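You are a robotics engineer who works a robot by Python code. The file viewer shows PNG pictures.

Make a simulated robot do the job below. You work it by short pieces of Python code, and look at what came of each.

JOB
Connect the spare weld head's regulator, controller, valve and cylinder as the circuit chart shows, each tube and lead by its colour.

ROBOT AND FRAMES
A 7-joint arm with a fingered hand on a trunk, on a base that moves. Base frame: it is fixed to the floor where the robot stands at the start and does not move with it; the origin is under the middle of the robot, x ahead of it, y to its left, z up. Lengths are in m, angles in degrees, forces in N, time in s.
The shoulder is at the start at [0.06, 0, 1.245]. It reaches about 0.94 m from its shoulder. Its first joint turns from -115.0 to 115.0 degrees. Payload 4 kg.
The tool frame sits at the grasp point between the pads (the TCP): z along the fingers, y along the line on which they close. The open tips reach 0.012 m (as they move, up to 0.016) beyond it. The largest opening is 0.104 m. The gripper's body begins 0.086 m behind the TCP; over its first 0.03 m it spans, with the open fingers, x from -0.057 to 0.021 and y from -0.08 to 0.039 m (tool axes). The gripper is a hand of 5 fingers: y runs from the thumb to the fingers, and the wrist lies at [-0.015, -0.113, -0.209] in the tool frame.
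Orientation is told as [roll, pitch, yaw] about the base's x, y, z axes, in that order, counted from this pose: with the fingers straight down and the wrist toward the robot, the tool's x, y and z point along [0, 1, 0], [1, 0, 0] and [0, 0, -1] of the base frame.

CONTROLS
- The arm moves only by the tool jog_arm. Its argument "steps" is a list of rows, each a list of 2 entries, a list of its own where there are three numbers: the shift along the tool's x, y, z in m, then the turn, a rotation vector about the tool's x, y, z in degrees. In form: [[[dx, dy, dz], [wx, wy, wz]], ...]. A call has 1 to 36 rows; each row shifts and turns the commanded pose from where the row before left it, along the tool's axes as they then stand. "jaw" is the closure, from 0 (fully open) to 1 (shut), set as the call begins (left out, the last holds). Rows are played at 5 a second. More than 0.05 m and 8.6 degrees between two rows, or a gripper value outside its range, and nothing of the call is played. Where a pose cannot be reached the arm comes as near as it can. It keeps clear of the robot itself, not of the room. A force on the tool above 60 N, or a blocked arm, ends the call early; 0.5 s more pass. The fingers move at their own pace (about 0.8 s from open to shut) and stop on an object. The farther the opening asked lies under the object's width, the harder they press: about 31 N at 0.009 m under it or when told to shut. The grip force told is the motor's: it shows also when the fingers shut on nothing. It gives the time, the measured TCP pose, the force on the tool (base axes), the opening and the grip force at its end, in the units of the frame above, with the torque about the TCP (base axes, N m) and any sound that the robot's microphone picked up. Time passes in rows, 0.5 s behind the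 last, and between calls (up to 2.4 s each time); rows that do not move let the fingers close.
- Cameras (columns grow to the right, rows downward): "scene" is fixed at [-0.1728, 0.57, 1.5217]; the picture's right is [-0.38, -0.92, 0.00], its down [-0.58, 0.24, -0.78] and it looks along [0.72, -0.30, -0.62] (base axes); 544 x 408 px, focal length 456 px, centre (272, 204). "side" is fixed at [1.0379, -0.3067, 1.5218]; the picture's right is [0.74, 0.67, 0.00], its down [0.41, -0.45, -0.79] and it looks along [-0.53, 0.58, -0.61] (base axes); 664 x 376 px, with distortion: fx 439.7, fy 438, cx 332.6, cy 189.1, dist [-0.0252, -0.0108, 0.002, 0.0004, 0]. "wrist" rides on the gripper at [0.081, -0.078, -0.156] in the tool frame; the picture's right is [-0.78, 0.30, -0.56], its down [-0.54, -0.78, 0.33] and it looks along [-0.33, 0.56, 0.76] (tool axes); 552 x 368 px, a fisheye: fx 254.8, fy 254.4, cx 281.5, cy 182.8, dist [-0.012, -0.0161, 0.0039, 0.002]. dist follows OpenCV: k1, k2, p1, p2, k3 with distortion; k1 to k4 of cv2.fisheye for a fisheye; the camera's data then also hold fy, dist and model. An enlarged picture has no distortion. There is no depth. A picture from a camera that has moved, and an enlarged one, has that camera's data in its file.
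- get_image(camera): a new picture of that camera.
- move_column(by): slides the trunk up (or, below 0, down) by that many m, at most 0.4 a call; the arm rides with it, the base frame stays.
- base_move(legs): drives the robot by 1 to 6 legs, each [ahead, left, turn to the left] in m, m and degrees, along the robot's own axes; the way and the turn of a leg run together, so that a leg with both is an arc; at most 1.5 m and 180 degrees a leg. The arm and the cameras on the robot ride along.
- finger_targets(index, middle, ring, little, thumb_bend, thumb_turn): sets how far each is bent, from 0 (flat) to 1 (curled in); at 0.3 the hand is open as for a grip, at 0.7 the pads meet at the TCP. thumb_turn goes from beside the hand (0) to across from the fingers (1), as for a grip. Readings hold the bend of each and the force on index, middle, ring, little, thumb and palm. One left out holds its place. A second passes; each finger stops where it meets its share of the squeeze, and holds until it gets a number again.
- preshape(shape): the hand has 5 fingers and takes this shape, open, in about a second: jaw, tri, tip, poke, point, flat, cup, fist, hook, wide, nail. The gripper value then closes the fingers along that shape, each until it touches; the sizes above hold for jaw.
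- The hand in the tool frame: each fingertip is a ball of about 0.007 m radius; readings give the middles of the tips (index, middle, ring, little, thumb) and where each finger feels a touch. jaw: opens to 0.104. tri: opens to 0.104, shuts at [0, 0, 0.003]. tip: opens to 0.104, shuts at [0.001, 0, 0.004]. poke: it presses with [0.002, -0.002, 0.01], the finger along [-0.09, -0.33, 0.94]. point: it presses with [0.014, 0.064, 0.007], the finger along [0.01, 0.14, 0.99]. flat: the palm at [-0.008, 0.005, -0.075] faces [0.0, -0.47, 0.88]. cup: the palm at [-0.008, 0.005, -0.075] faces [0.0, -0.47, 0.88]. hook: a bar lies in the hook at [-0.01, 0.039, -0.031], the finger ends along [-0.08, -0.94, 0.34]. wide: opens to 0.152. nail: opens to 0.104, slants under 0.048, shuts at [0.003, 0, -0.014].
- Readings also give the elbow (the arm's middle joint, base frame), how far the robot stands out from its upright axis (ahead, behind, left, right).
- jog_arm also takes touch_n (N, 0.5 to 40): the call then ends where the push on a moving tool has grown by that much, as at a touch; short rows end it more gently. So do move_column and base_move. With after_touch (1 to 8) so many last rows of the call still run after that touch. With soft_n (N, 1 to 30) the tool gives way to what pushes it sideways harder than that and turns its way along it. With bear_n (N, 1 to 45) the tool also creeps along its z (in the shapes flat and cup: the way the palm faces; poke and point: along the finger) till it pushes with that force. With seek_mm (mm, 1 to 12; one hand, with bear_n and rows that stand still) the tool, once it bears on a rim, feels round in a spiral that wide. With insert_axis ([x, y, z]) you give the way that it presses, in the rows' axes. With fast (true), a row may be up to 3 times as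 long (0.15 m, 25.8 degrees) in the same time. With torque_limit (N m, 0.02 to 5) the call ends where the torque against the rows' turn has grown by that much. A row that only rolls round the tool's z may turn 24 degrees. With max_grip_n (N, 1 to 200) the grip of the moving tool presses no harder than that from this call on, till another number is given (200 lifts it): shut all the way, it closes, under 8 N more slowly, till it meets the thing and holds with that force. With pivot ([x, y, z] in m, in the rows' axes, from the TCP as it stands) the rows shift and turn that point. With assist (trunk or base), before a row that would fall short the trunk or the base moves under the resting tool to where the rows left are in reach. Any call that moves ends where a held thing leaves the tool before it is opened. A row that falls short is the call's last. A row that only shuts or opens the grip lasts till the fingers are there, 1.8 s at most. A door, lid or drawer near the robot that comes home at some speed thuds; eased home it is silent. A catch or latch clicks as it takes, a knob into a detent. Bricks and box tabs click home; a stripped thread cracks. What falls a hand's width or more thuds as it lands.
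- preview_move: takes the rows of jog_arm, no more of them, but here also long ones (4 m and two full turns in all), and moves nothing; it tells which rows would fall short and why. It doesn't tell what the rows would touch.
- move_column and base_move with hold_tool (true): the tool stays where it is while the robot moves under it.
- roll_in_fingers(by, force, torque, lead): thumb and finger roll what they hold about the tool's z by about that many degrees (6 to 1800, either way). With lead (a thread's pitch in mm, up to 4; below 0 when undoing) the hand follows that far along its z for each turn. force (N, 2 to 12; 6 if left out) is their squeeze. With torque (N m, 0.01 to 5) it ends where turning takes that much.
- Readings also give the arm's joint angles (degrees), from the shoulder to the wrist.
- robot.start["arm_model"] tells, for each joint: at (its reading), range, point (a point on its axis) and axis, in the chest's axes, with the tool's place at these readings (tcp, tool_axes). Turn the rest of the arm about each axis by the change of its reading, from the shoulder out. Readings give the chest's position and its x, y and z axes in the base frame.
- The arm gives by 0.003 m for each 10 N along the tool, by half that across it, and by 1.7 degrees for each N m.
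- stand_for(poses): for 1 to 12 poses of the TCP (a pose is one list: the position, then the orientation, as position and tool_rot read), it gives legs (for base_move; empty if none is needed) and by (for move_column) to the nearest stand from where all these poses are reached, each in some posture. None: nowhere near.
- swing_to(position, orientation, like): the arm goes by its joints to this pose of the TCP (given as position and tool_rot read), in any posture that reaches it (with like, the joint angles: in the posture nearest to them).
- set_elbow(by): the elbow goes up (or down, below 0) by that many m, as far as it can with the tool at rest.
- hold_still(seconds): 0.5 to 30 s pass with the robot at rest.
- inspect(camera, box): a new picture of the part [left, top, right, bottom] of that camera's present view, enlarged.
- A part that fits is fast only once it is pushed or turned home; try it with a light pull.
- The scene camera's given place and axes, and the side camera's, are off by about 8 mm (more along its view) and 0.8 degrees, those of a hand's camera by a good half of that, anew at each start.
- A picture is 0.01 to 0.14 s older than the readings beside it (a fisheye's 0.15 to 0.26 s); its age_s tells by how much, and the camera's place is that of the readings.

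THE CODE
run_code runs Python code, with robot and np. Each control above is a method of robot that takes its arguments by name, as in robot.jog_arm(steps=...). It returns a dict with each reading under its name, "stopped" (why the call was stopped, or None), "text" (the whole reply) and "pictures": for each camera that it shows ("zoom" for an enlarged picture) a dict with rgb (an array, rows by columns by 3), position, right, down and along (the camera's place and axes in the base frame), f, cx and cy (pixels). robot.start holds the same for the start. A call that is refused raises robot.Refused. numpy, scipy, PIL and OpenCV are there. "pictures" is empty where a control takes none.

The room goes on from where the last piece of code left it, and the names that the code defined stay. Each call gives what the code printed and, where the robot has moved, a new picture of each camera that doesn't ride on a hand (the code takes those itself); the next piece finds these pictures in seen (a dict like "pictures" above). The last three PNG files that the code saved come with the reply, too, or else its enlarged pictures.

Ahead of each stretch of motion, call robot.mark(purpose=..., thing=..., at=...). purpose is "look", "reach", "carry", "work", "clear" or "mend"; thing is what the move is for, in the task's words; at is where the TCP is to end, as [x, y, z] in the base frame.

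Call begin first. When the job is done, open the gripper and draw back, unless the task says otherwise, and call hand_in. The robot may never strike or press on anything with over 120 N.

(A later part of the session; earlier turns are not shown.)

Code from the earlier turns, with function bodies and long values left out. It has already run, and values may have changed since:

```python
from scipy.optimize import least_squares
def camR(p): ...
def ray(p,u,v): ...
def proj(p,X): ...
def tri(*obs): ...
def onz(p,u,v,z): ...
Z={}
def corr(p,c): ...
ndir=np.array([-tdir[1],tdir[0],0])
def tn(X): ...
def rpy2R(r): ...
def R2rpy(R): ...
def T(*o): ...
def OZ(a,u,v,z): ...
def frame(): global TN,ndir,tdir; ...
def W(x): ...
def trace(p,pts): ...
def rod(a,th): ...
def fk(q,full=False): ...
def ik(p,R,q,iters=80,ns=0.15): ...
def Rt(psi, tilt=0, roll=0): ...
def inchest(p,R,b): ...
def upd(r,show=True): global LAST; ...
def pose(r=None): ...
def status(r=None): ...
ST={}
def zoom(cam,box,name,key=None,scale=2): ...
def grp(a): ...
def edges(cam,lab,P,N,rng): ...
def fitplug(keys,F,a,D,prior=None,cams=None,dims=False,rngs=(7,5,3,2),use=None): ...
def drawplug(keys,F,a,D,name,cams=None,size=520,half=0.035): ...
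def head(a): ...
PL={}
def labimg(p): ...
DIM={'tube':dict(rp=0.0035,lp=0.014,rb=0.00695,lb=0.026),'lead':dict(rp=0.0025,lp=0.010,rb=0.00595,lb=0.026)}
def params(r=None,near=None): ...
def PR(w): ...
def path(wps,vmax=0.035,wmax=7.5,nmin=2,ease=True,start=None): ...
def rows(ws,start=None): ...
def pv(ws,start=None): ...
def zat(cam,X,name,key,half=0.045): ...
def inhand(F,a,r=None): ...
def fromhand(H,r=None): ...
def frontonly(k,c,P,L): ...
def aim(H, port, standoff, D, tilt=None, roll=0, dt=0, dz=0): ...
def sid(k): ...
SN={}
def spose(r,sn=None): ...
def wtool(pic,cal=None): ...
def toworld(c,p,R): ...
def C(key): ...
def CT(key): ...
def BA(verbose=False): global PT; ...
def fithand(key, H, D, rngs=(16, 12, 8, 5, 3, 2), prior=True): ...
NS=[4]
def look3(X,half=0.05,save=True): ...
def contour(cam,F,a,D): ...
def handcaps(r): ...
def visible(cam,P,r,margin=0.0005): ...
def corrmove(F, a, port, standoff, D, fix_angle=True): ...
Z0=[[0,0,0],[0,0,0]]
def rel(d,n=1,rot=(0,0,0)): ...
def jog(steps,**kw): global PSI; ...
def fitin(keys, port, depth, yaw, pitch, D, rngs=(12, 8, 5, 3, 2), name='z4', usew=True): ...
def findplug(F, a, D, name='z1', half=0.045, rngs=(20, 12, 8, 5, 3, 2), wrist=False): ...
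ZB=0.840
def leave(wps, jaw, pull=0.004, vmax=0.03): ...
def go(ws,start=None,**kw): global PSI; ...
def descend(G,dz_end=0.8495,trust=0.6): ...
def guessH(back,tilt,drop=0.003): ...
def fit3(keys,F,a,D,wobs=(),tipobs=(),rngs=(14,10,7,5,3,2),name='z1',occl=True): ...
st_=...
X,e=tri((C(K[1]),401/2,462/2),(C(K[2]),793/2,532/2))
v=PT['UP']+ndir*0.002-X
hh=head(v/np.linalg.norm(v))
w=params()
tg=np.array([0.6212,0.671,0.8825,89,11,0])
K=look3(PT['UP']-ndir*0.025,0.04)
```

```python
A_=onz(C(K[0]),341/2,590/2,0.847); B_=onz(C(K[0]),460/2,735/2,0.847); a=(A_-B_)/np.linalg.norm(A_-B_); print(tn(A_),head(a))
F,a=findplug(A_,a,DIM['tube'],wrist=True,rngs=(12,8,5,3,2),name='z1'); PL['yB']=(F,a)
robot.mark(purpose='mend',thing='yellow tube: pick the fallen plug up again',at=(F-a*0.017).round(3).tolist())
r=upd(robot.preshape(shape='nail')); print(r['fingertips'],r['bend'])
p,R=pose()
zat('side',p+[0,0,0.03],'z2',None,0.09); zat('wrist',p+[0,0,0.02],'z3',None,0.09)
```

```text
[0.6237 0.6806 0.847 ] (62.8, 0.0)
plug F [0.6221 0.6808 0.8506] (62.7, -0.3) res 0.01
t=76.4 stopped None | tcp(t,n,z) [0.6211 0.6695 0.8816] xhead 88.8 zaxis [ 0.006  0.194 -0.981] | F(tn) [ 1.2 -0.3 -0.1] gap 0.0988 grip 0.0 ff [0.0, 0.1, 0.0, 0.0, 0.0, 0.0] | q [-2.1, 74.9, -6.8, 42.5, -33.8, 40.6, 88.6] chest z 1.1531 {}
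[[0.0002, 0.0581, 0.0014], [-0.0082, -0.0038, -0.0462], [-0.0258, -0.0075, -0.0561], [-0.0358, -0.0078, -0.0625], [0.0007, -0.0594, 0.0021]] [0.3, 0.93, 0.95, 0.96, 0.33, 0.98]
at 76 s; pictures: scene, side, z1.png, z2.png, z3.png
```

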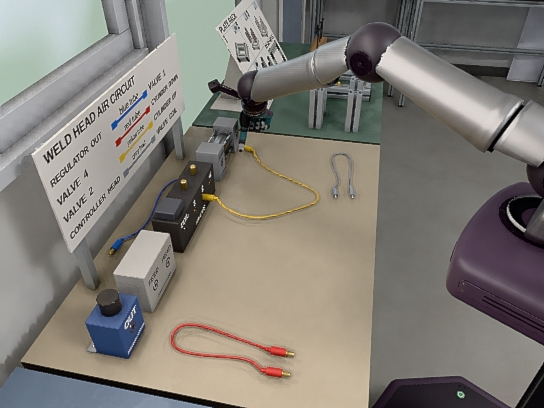

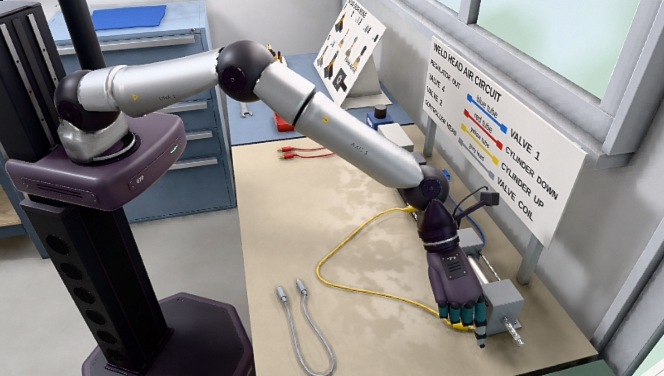

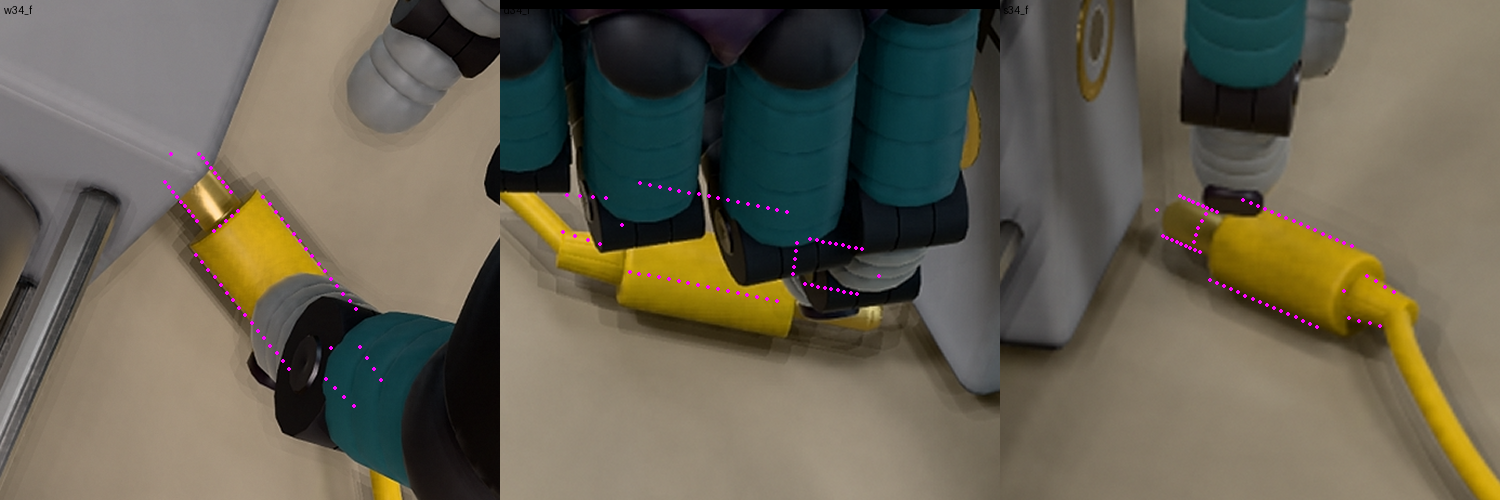

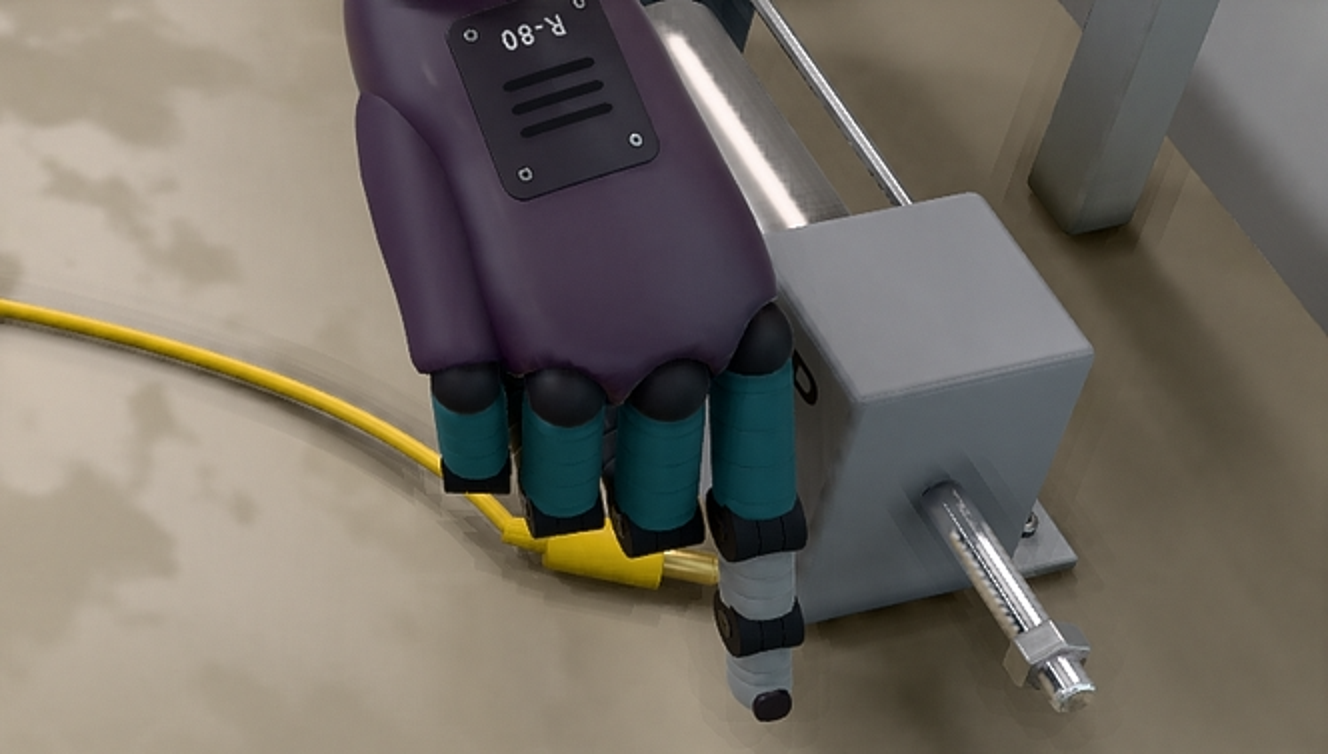

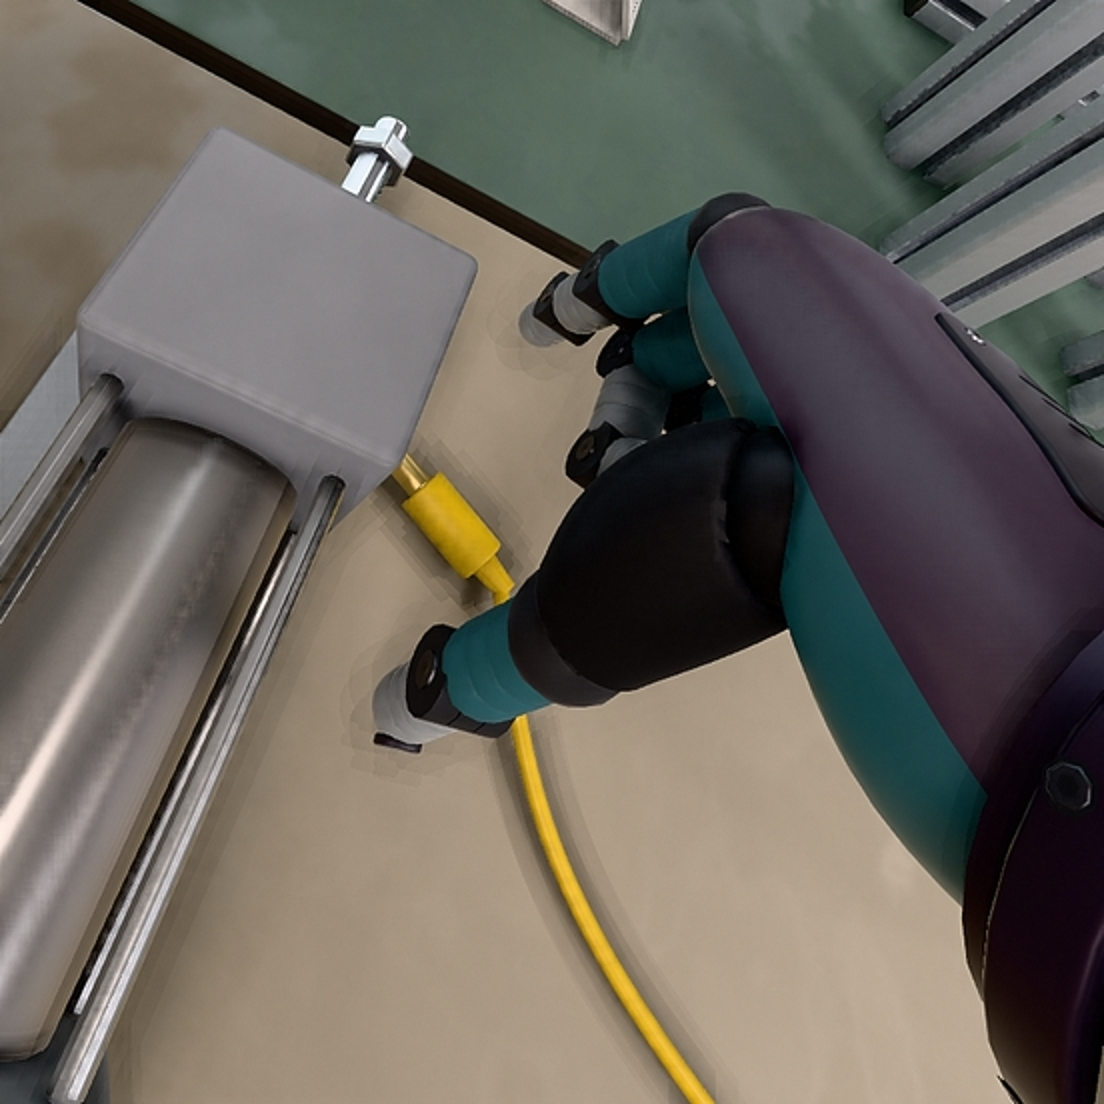

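```python
def findplug(F,a,D,name='z1',half=0.045,rngs=(20,12,8,5,3,2),cams_=('wrist','side','scene'),keys=None):
    # a plug lying flat on the bench
    if keys is None:
        NS[0]+=1; n=NS[0]; keys=[]
        for cam,c in (('wrist','w'),('side','d'),('scene','s')):
            if cam in cams_: zat(cam,F-a*0.008,None,'%s%d_f'%(c,n),half); keys.append('%s%d_f'%(c,n))
    st=ST[keys[0]]; labs=[labimg(Z[k]) for k in keys]; l=tn(F); x=np.array([l[0],l[1],head(a)[0],0,0,0.])
    un=lambda x:(W([x[0],x[1],ZB+D['rb']]),W([np.cos(np.radians(x[2])),np.sin(np.radians(x[2])),0]))
    def cams(x): return [toworld(wtool(Z[k]),*spose(st,np.r_[x[3:6],0,0,0])) if k[0]=='w' else C(k) for k in keys]
    for rng in rngs:
        E=[];F,a=un(x)
        for c,l in zip(cams(x),labs):
            P,N,L=contour(c,F,a,D); e,n,g=edges(c,l,P,N,rng); E.append((e,n,np.clip(g/6,0,1)*visible(c,P,st)*np.array([1 if q!='f' else 2 for q in L])))
        def res(x):
            F,a=un(x); r=[]
            for c,(e,n,w) in zip(cams(x),E): r+=list(((proj(c,contour(c,F,a,D)[0])-e)*n).sum(1)*w/max(1.0,rng/2.5))
            return np.r_[r,np.tile(x[3:6]/0.002,2)]
        x=least_squares(res,x,loss='cauchy',x_scale=[1e-3,1e-3,1,1e-3,1e-3,1e-3]).x
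    F,a=un(x); print('plug F',tn(F),head(a),'pose off',(TN.T@x[3:6]*1e3).round(1),[int((e[2]>0.3).sum()) for e in E])
    if name: drawplug(keys,F,a,D,name,cams=cams(x),size=500,half=0.04)
    return F,a
F,a=findplug(W([0.6245,0.6795,0.847]),a,DIM['tube']); PL['yB']=(F,a)
G=tn(F-a*0.019); print(G)
for psi_,ti in ((63,10),(68,10),(63,5),(70,5)):
    pv(np.array([[G[0],G[1],0.868,psi_,ti,0],[G[0],G[1],0.836,psi_,ti,0]]))
```

```text
plug F [0.6232 0.6734 0.8469] (63.1, 0.0) pose off [-3.  -4.5  0.2] [50, 7, 29]
[0.6147 0.6564 0.8469]
2 rows: every row is in reach
fingertips at the last pose, as now bent (base frame): [[0.907, 0.142, 0.834], [0.863, 0.188, 0.881], [0.846, 0.182, 0.887], [0.835, 0.177, 0.891], [0.851, 0.245, 0.835]]
2 rows: every row is in reach
fingertips at the last pose, as now bent (base frame): [[0.912, 0.145, 0.834], [0.864, 0.187, 0.881], [0.847, 0.179, 0.887], [0.836, 0.174, 0.891], [0.847, 0.242, 0.835]]
2 rows: would fall short: row 2 (row 2: joint 4 at its end (1 is at the shoulder); short by 0.023 m and 1.0 degrees; the last pose is in reach with the trunk moved by -0.1 m; with assist the robot looks for a place from which the rows are in reach)
fingertips at the last pose, as now bent (base frame): [[0.907, 0.142, 0.834], [0.867, 0.19, 0.883], [0.85, 0.184, 0.89], [0.839, 0.18, 0.895], [0.851, 0.245, 0.835]]
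2 rows: every row is in reach
fingertips at the last pose, as now bent (base frame): [[0.913, 0.146, 0.834], [0.867, 0.189, 0.883], [0.851, 0.181, 0.89], [0.841, 0.175, 0.895], [0.845, 0.241, 0.834]]
at 76 s; pictures: scene, side, z1.png
```

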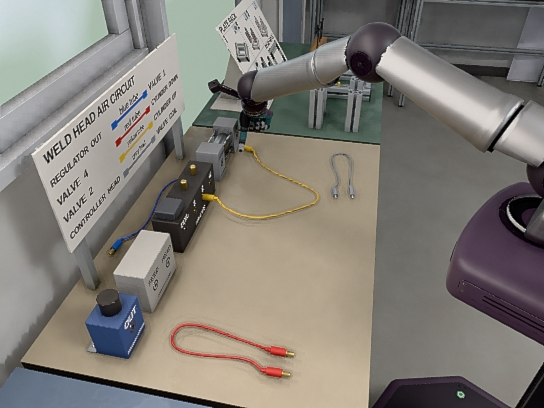

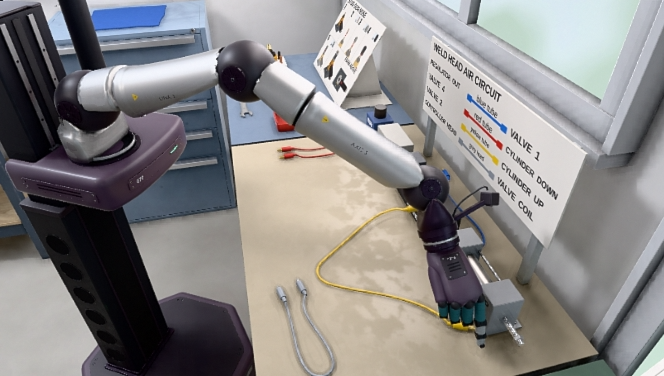

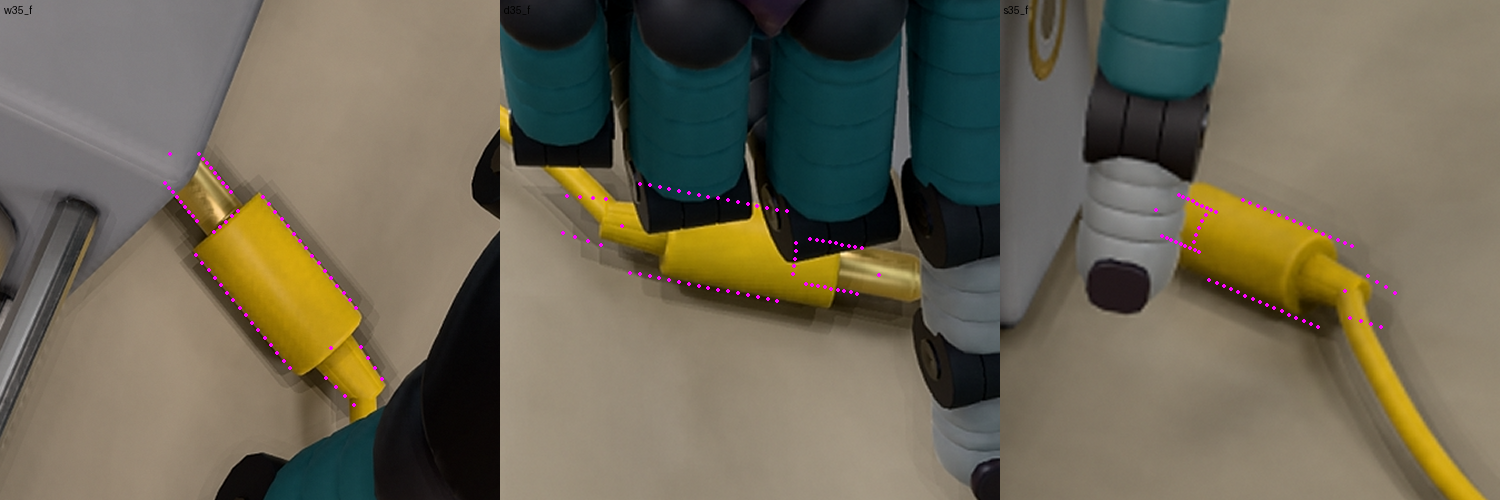

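```python
def rob(r): return np.sign(r)*np.sqrt(np.log1p(r*r))
_contour=contour
def contour(cam,F,a,D):
    P,N,L=_contour(cam,F,a,D)
    w=np.array(cam['position'])-F; e1=w-a*(w@a); e1/=np.linalg.norm(e1); e2=np.cross(a,e1)
    th=np.linspace(-0.35,0.35,5); Q=F-a*(D['lb']-0.0002)+(D['rb']-0.0003)*(np.cos(th)[:,None]*e1+np.sin(th)[:,None]*e2)
    return np.r_[P,Q],np.r_[N,np.tile(-a,(5,1))],L+['e']*5
def gfit(keys,un,x0,D,prior,rngs,xs,mask=None,extra=None):
    # un(x) -> F,a ; the last three of x shift the wrist picture's pose
    st=ST[keys[0]]; labs=[labimg(Z[k]) for k in keys]; x=np.r_[x0,0,0,0.]
    def cams(x): return [toworld(wtool(Z[k]),*spose(st,np.r_[x[-3:],0,0,0])) if k[0]=='w' else C(k) for k in keys]
    for rng in rngs:
        E=[];F,a=un(x)
        for k,c,l in zip(keys,cams(x),labs):
            P,N,L=contour(c,F,a,D); e,n,g=edges(c,l,P,N,rng); w=np.clip(g/6,0,1)*visible(c,P,st)
            if mask: w=w*mask(k,P)
            E.append((e,n,w))
        def res(x):
            F,a=un(x); r=[]; cs=cams(x)
            for c,(e,n,w) in zip(cs,E): r+=list(w*rob(((proj(c,contour(c,F,a,D)[0])-e)*n).sum(1)/max(1.0,rng/2.5)))
            return np.r_[r,x[-3:]/0.001,prior(x,F,a),extra(cs,F,a) if extra else []]
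        x=least_squares(res,x,x_scale=list(xs)+[1e-3]*3).x
    F,a=un(x); SN[st['time']]=np.r_[x[-3:],0,0,0]
    return x,F,a,[int((e[2]>0.3).sum()) for e in E]
def findplug(F,a,D,name='z1',half=0.045,rngs=(20,12,8,5,3,2),cams_=('wrist','side','scene'),keys=None):
    if keys is None:
        NS[0]+=1; n=NS[0]; keys=[]
        for cam,c in (('wrist','w'),('side','d'),('scene','s')):
            if cam in cams_: zat(cam,F-a*0.008,None,'%s%d_f'%(c,n),half); keys.append('%s%d_f'%(c,n))
    l=tn(F); un=lambda x:(W([x[0],x[1],ZB+D['rb']]),W([np.cos(np.radians(x[2])),np.sin(np.radians(x[2])),0]))
    x,F,a,cnt=gfit(keys,un,[l[0],l[1],head(a)[0]],D,lambda x,F,a:[],rngs,[1e-3,1e-3,1])
    print('plug F',tn(F),head(a),'pose off',(TN.T@x[-3:]*1e3).round(1),cnt)
    if name: drawplug(keys,F,a,D,name,size=500,half=0.04)
    return F,a
def fit3(keys,F,a,D,tipobs=(),rngs=(20,14,10,7,5,3,2),name='z4',mask=None):
    st=ST[keys[0]]; ft=np.array(st['fingertips']); mid=(ft[0]+ft[4])/2+[0,0.0005,0]; l=tn(F); h=head(a)
    def un(x):
        c=np.radians(x[3:5]); return W(x[:3]),W([np.cos(c[0])*np.cos(c[1]),np.sin(c[0])*np.cos(c[1]),np.sin(c[1])])
    def prior(x,F,a):
        p,R=spose(st,np.r_[x[-3:],0,0,0]); w=mid-R.T@(F-p); at=R.T@a; w=w-at*(w@at); return [w[1]/0.001]
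    def extra(cs,F,a): return np.concatenate([(proj(cs[i],F+a*(D['lp']-0.001))-np.array([u,v])/2)/[5,1.5] for i,u,v in tipobs]) if tipobs else []
    x,F,a,cnt=gfit(keys,un,list(l)+list(h),D,prior,rngs,[1e-3]*3+[1,1],extra=extra,mask=mask)
    p,R=spose(st); H=(R.T@(F-p),R.T@a); w=mid-H[0]
    print('F',tn(F),'tip',tn(F+a*D['lp']),'head/pitch',head(a),'| pose off',(TN.T@x[-3:]*1000).round(1),'| H',H[0],H[1],'grip at %.4f'%(-w@H[1]),'off',w-H[1]*(w@H[1]),cnt)
    if name: drawplug(keys,F,a,D,name,size=500,half=0.04)
    return F,a,H
def fitin(keys,port,depth,yaw,pitch,D,rngs=(20,12,8,5,3,2),name='z4'):
    def un(x):
        a=W([-np.sin(np.radians(x[1]))*np.cos(np.radians(x[2])),np.cos(np.radians(x[1]))*np.cos(np.radians(x[2])),np.sin(np.radians(x[2]))])
        return PT[port]+W([x[3],0.003,x[4]])+a*(x[0]-0.003-D['lp']),a
    x,F,a,cnt=gfit(keys,un,[depth,yaw,pitch,0,0],D,lambda x,F,a:np.r_[x[3:5]/0.0003,(x[0]-depth)/0.01],rngs,[1e-3,1,1,1e-3,1e-3],mask=lambda k,P:P@ndir<PT[port]@ndir-(0.006 if k[0]=='w' else -0.0005))
    print('depth %.1f mm yaw %.1f pitch %.1f'%(x[0]*1e3,x[1],x[2]),'tail',tn(F-a*(D['lb']+0.010)),'pose off',(TN.T@x[-3:]*1e3).round(1),cnt)
    if name: drawplug(keys,F,a,D,name,size=500,half=0.04)
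    return x[:3],F,a
F,a=findplug(W([0.6250,0.6795,0.847]),a,DIM['tube'],keys=['w35_f','d35_f','s35_f']); PL['yB']=(F,a)
```

```text
plug F [0.625  0.6771 0.8469] (63.1, 0.0) pose off [-1.1 -0.9 -0.1] [59, 10, 39]
at 76 s; pictures: z1.png
```

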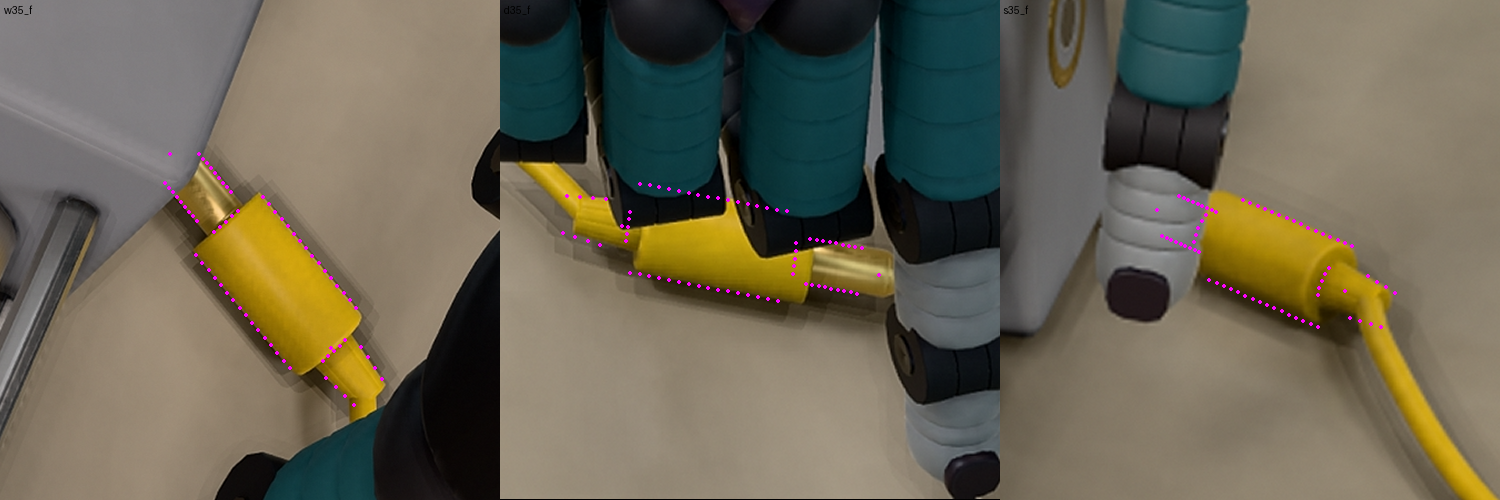

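```python
F=W([0.626,0.679,0.847]); G=tn(F-a*0.0185); print(G)
psi=70; ti=5
T0=G-Rt(psi,ti)@np.array([0.0025,0,-0.012]); print(T0)
pre=np.array([T0[0],T0[1],0.862,psi,ti,0]); pv(np.array([pre,pre-[0,0,0.028,0,0,0]]))
r=go(path([pre],wmax=6,ease=False),jaw=0.75); print(r['fingertips'],r['bend'])
p,R=pose()
zat('side',p+[0,0,0.01],'z2',None,0.06); zat('wrist',p+[0,0,0.0],'z1',None,0.05); zat('scene',p+[0,0,0.01],'z3',None,0.06)
```

```text
[0.6176 0.6625 0.847 ]
[0.6171 0.6611 0.8348]
2 rows: every row is in reach
fingertips at the last pose, as now bent (base frame): [[0.918, 0.148, 0.832], [0.872, 0.191, 0.881], [0.856, 0.183, 0.888], [0.846, 0.178, 0.893], [0.85, 0.243, 0.833]]
t=78.5 stopped None | tcp(t,n,z) [0.6181 0.6626 0.862 ] xhead 70.4 zaxis [ 0.028  0.083 -0.996] | F(tn) [ 0.7 -0.1  0.2] gap 0.0265 grip 0.2 ff [0.0, 0.0, 0.0, 0.0, 0.0, 0.0] | q [-3.2, 90.4, -8.2, 13.0, -29.8, 69.8, 94.0] chest z 1.1531 {}
    err mm/deg [ 1.   1.5  0.   0.4 -0.   0.1] tips [0.0027, 0.0199, -0.0142] [0.0023, -0.0209, -0.0149] 
[[0.0027, 0.0199, -0.0142], [-0.0084, -0.0036, -0.0473], [-0.0258, -0.0075, -0.0561], [-0.0358, -0.0078, -0.0625], [0.0023, -0.0209, -0.0149]] [0.71, 0.93, 0.95, 0.96, 0.5, 1.0]
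at 79 s; pictures: scene, side, z2.png, z1.png, z3.png
```

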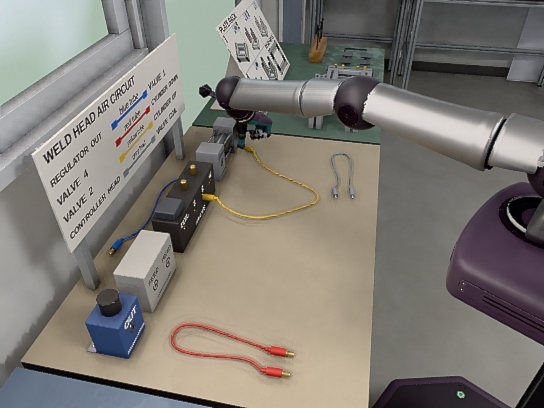

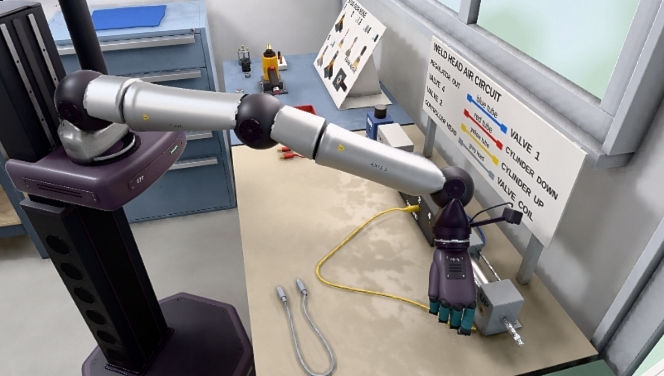

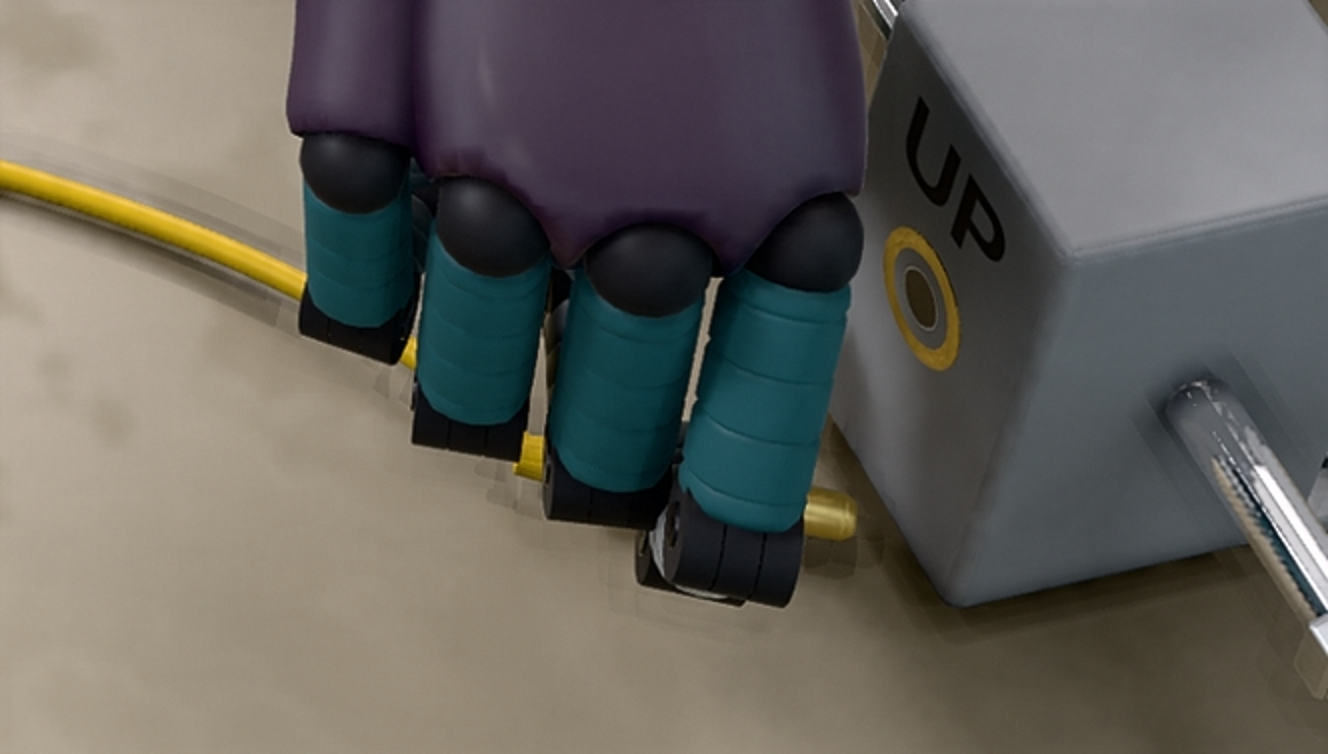

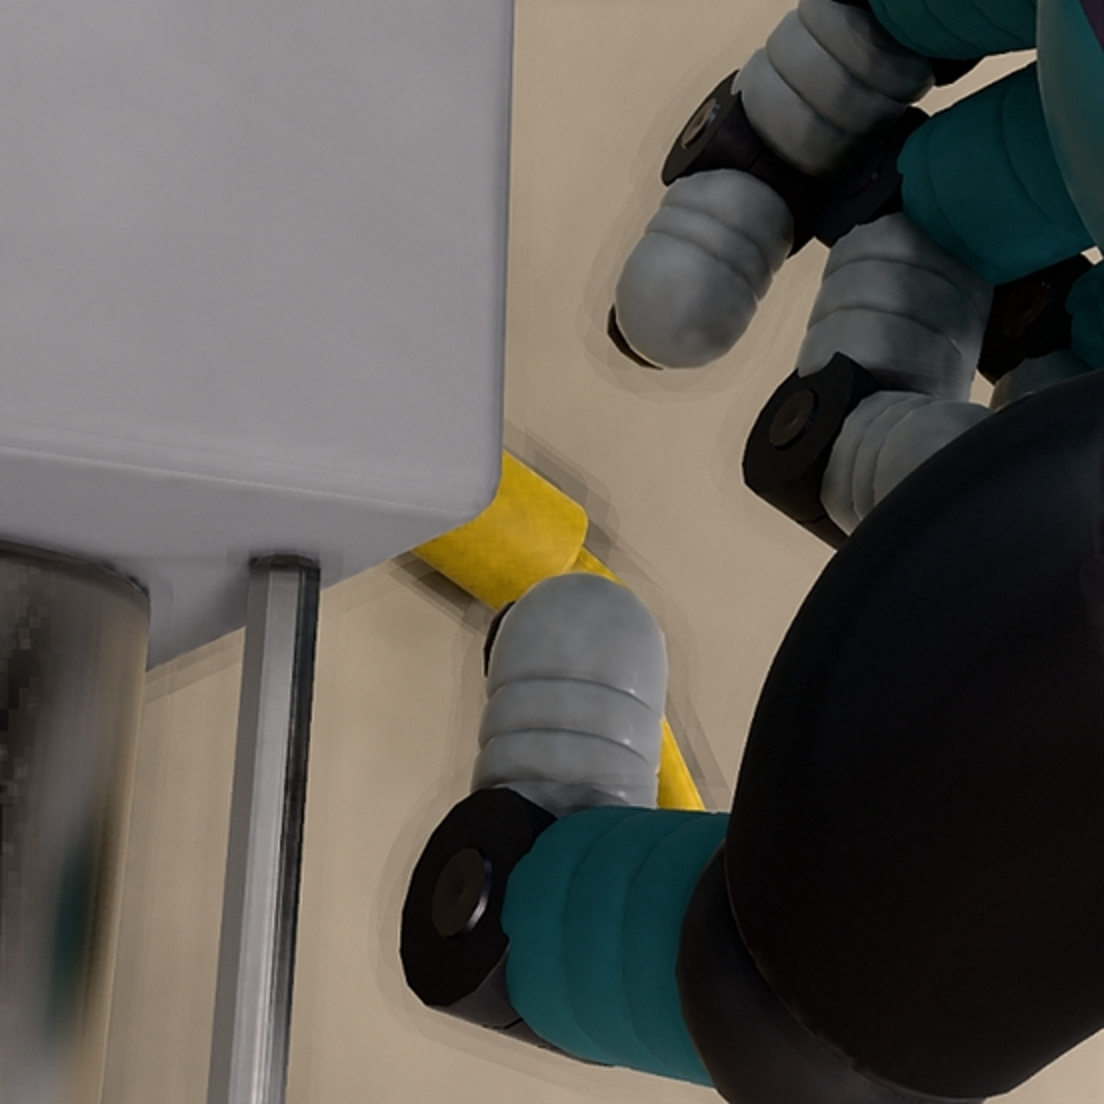

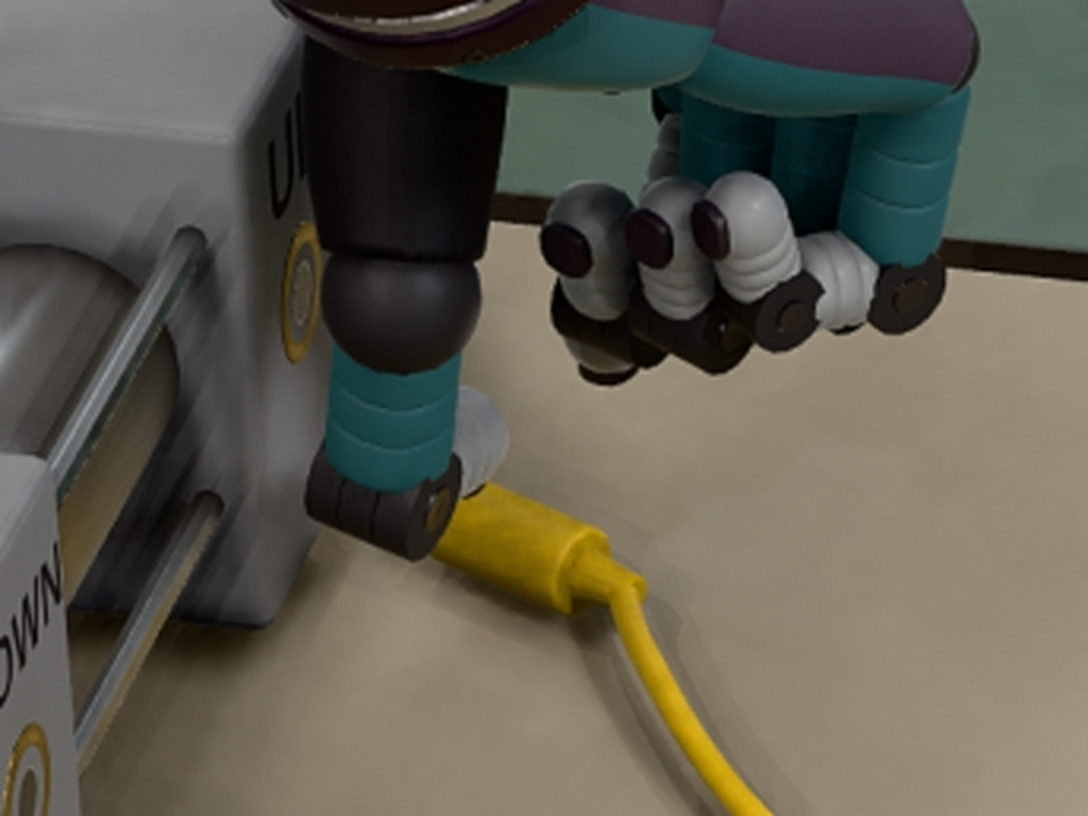

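```python
w=params(); d=np.array([T0[0],T0[1],0.838])-w[:3]
r=jog(rel(d*[0.5,0.5,0.4])+rel(d*[0.3,0.3,0.4])+rel(d*[0,0,0.2])+rel([0,0,-0.008],5),touch_n=2.5)
p,R=pose()
zat('side',p+[0,0,0.01],'z2',None,0.06); zat('wrist',p+[0,0,0.01],'z1',None,0.05); zat('scene',p+[0,0,0.01],'z3',None,0.06)
```

```text
t=81.2 stopped stopped in row 8: the force on the tool changed by as much as was asked; the commanded pose now lies on the row's line, as far along as the tool got | tcp(t,n,z) [0.6161 0.6609 0.833 ] xhead 70.4 zaxis [ 0.026  0.083 -0.996] | F(tn) [-0.6  0.   1.1] gap 0.0263 grip 0.1 ff [0.0, 0.0, 0.0, 0.1, 1.3, 0.0] | q [-2.9, 95.5, -8.4, 7.5, -29.6, 70.4, 94.1] chest z 1.1531 {}
    tips [0.0027, 0.0199, -0.0142] [0.0025, -0.0213, -0.0151] ['touch: [-, -, -, -, [-0.0022, -0.0218, -0.0069]]']
at 81 s; pictures: scene, side, z2.png, z1.png, z3.png
```

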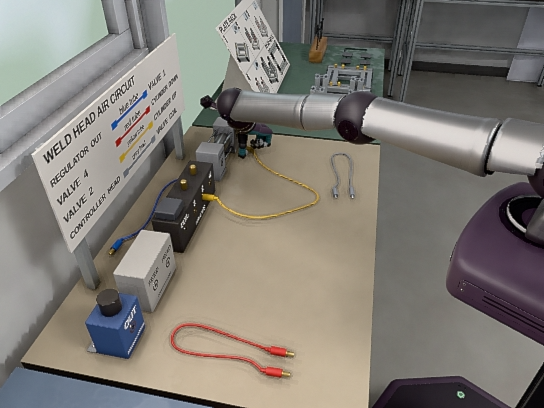

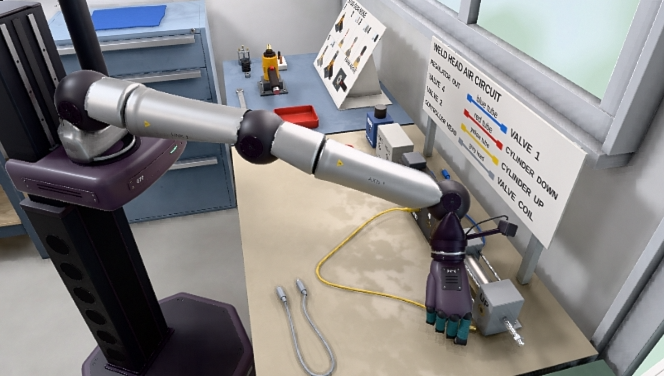

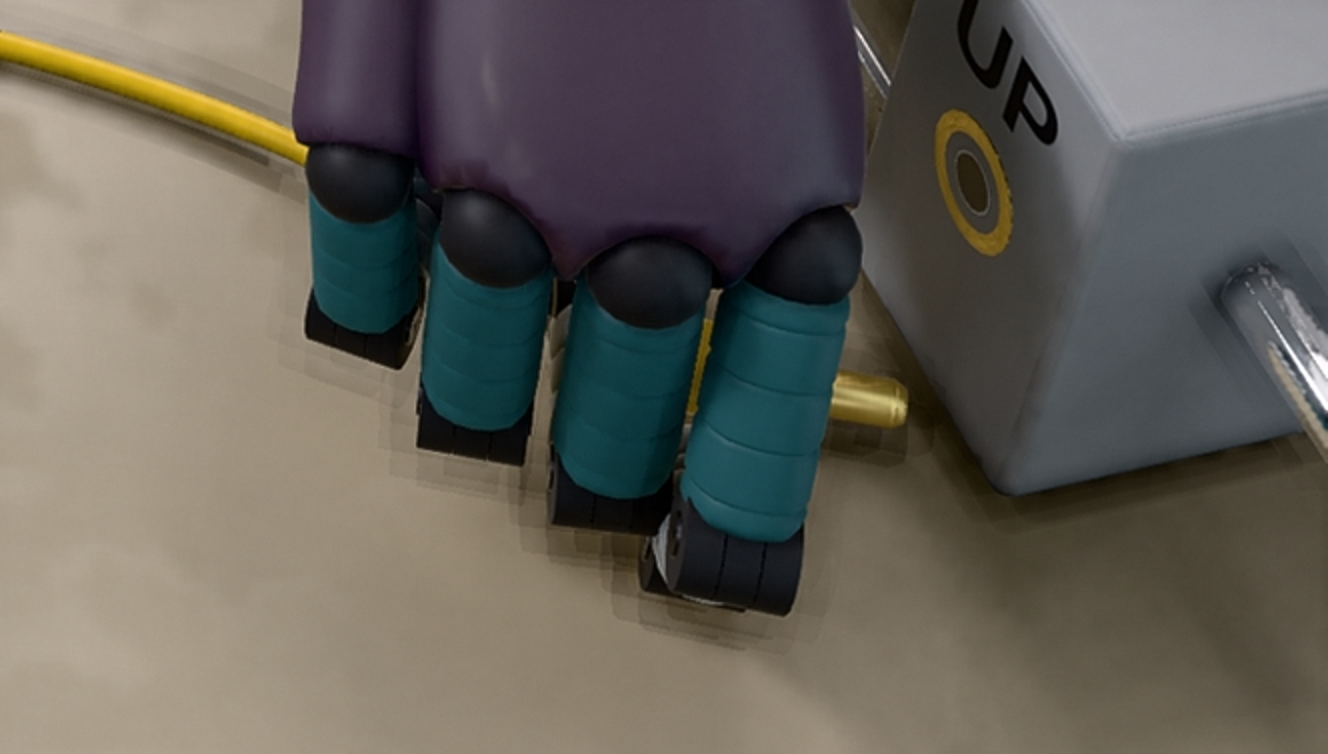

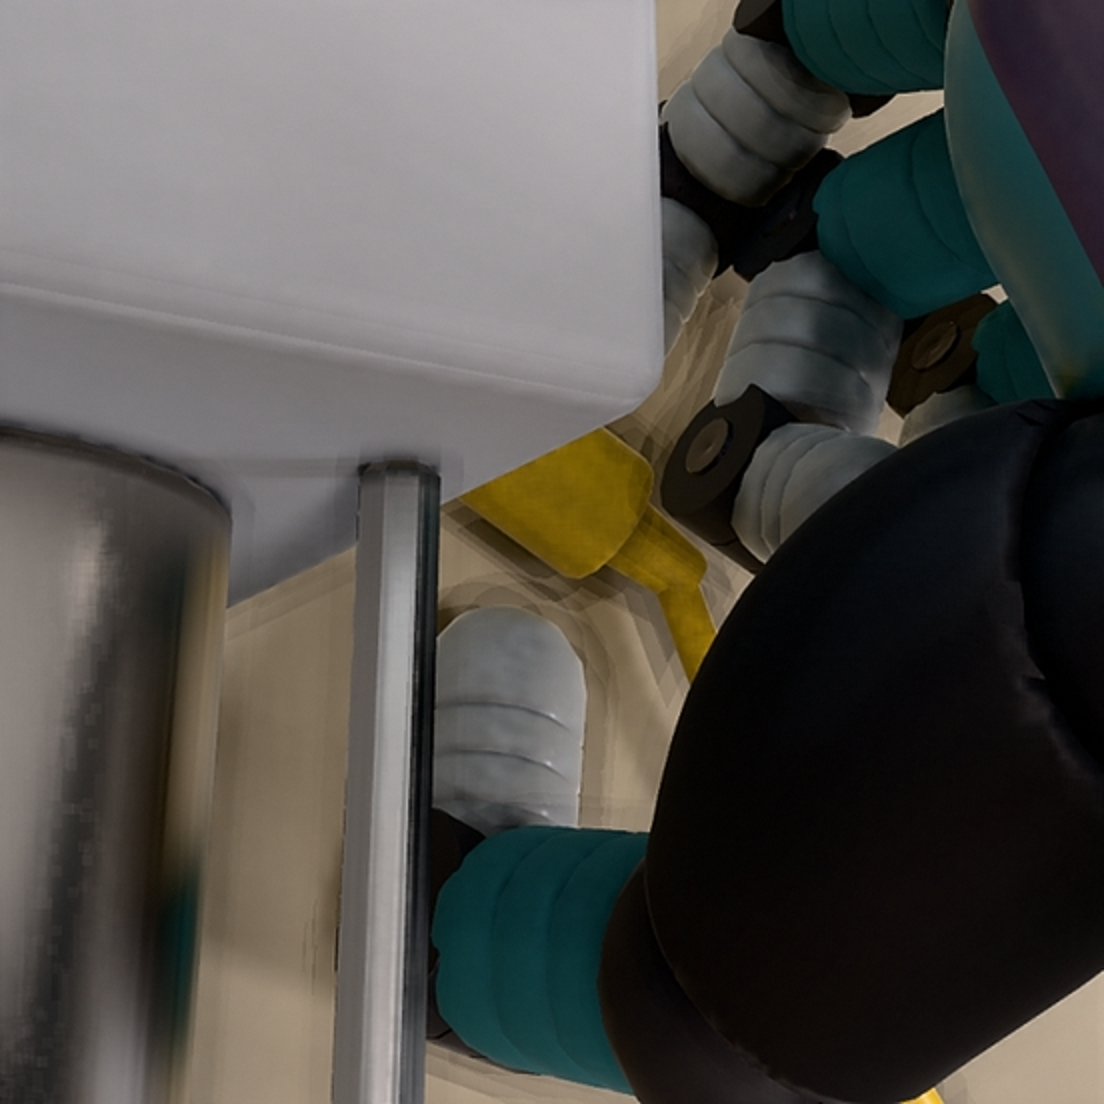

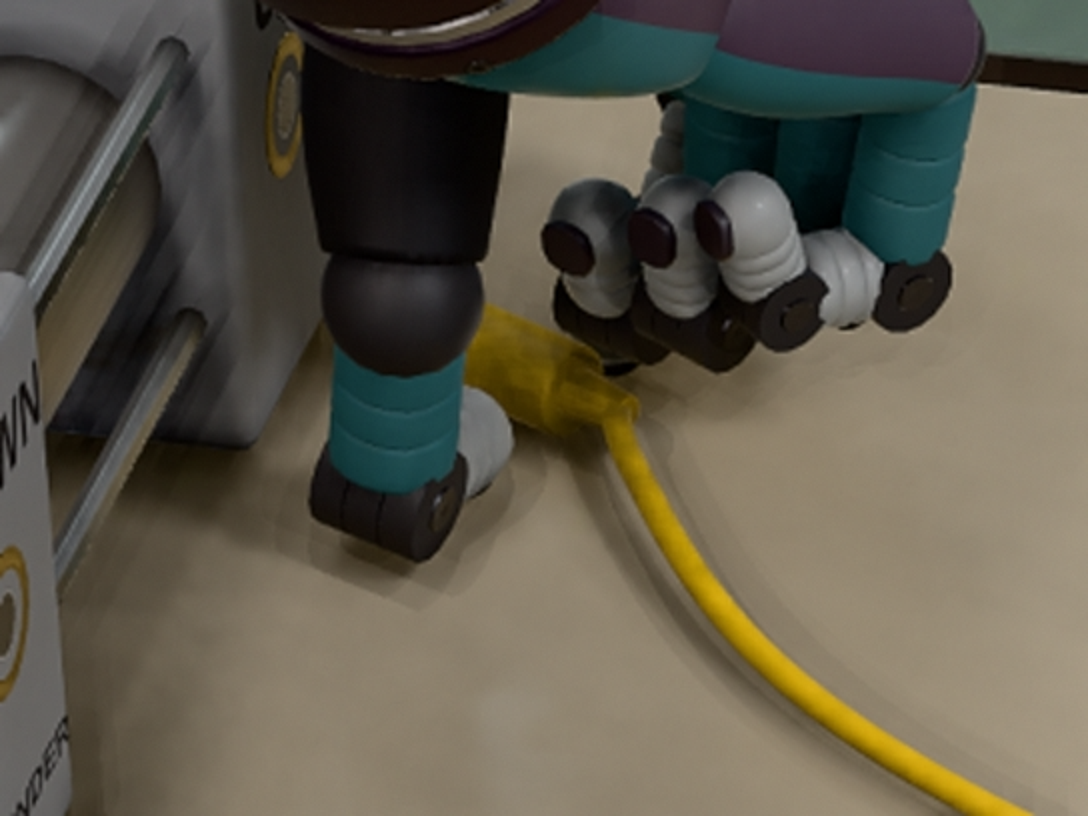

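```python
w=params()
r=go(np.array([w+[0.0014,0.0028,0.0002,0,1.0,0]]))
r=jog([Z0]*4,jaw=1.0,max_grip_n=12,bear_n=3); print(r['text'])
p,R=pose()
zat('side',p+[0,0,0.01],'z2',None,0.06); zat('wrist',p+[0,0,0.01],'z1',None,0.05); zat('scene',p+[0,0,0.01],'z3',None,0.06)
```

```text
t=82.1 stopped None | tcp(t,n,z) [0.6176 0.6626 0.8337] xhead 70.4 zaxis [ 0.031  0.098 -0.995] | F(tn) [-1.  -0.5  0.8] gap 0.0263 grip 0.0 ff [0.0, 0.0, 0.0, 0.1, 0.0, 0.0] | q [-2.9, 94.4, -8.5, 9.8, -29.7, 68.5, 95.1] chest z 1.1531 {}
    err mm/deg [ 0.1 -1.1  0.5  0.  -0.1  0. ] tips [0.0027, 0.0199, -0.0142] [0.0036, -0.0209, -0.0147] 
t=84.6 stopped None | tcp(t,n,z) [0.6181 0.6633 0.8319] xhead 70.4 zaxis [ 0.033  0.099 -0.995] | F(tn) [ 0.4 -0.6  2.3] gap 0.0086 grip 12.7 ff [12.6, 0.1, 0.0, 0.1, 11.7, 0.1] | q [-2.9, 95.0, -8.5, 8.8, -29.7, 68.9, 95.0] chest z 1.1531 {}
    tips [0.0046, 0.01, -0.0136] [0.0027, -0.014, -0.0156] ['mean force: [-0.89, -0.14, 3.89]', 'touch: [[0.0053, 0.0069, -0.0145], -, -, -, [0.0036, -0.0076, -0.0146]]']
time: 84.6
position: [0.8852, 0.1962, 0.8319]
tool_rot: [6.0, 0.1, -54.1]
wrist_force: [0.0, -0.7, 2.3]
mean force: [-0.89, -0.14, 3.89]
wrist_torque: [0.02, -0.04, 0.0]
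finger_gap: 0.0086
finger_force: 12.7
shape: nail
bend: [0.75, 1.0, 1.0, 1.0, 0.5, 1.0]
finger forces: [12.6, 0.1, 0.0, 0.1, 11.7, 0.1]
fingertips: [[0.0046, 0.01, -0.0136], [-0.0086, -0.0032, -0.0589], [-0.0252, -0.0053, -0.0649], [-0.037, -0.0064, -0.0695], [0.0027, -0.014, -0.0156]]
touch: [[0.0053, 0.0069, -0.0145], -, -, -, [0.0036, -0.0076, -0.0146]]
joint angles: [-2.9, 95.0, -8.5, 8.8, -29.7, 68.9, 95.0]
elbow: [0.4837, 0.1088, 1.1194]
joints allow a turn about the tool's z of: [0.0, -130.0]
trunk travel left (down, up): [-0.734, 0.256]
robot x, y, heading: [0.1248, -0.0763, 25.2]
stands out: [0.829, 0.276, 0.276, 0.276]
chest position: [0.1253, -0.0791, 1.1531]
chest axes: [[0.9031, 0.4294, -0.0022], [-0.4294, 0.9031, -0.0007], [0.0017, 0.0016, 1.0]]
at 85 s; pictures: scene, side, z2.png, z1.png, z3.png
```

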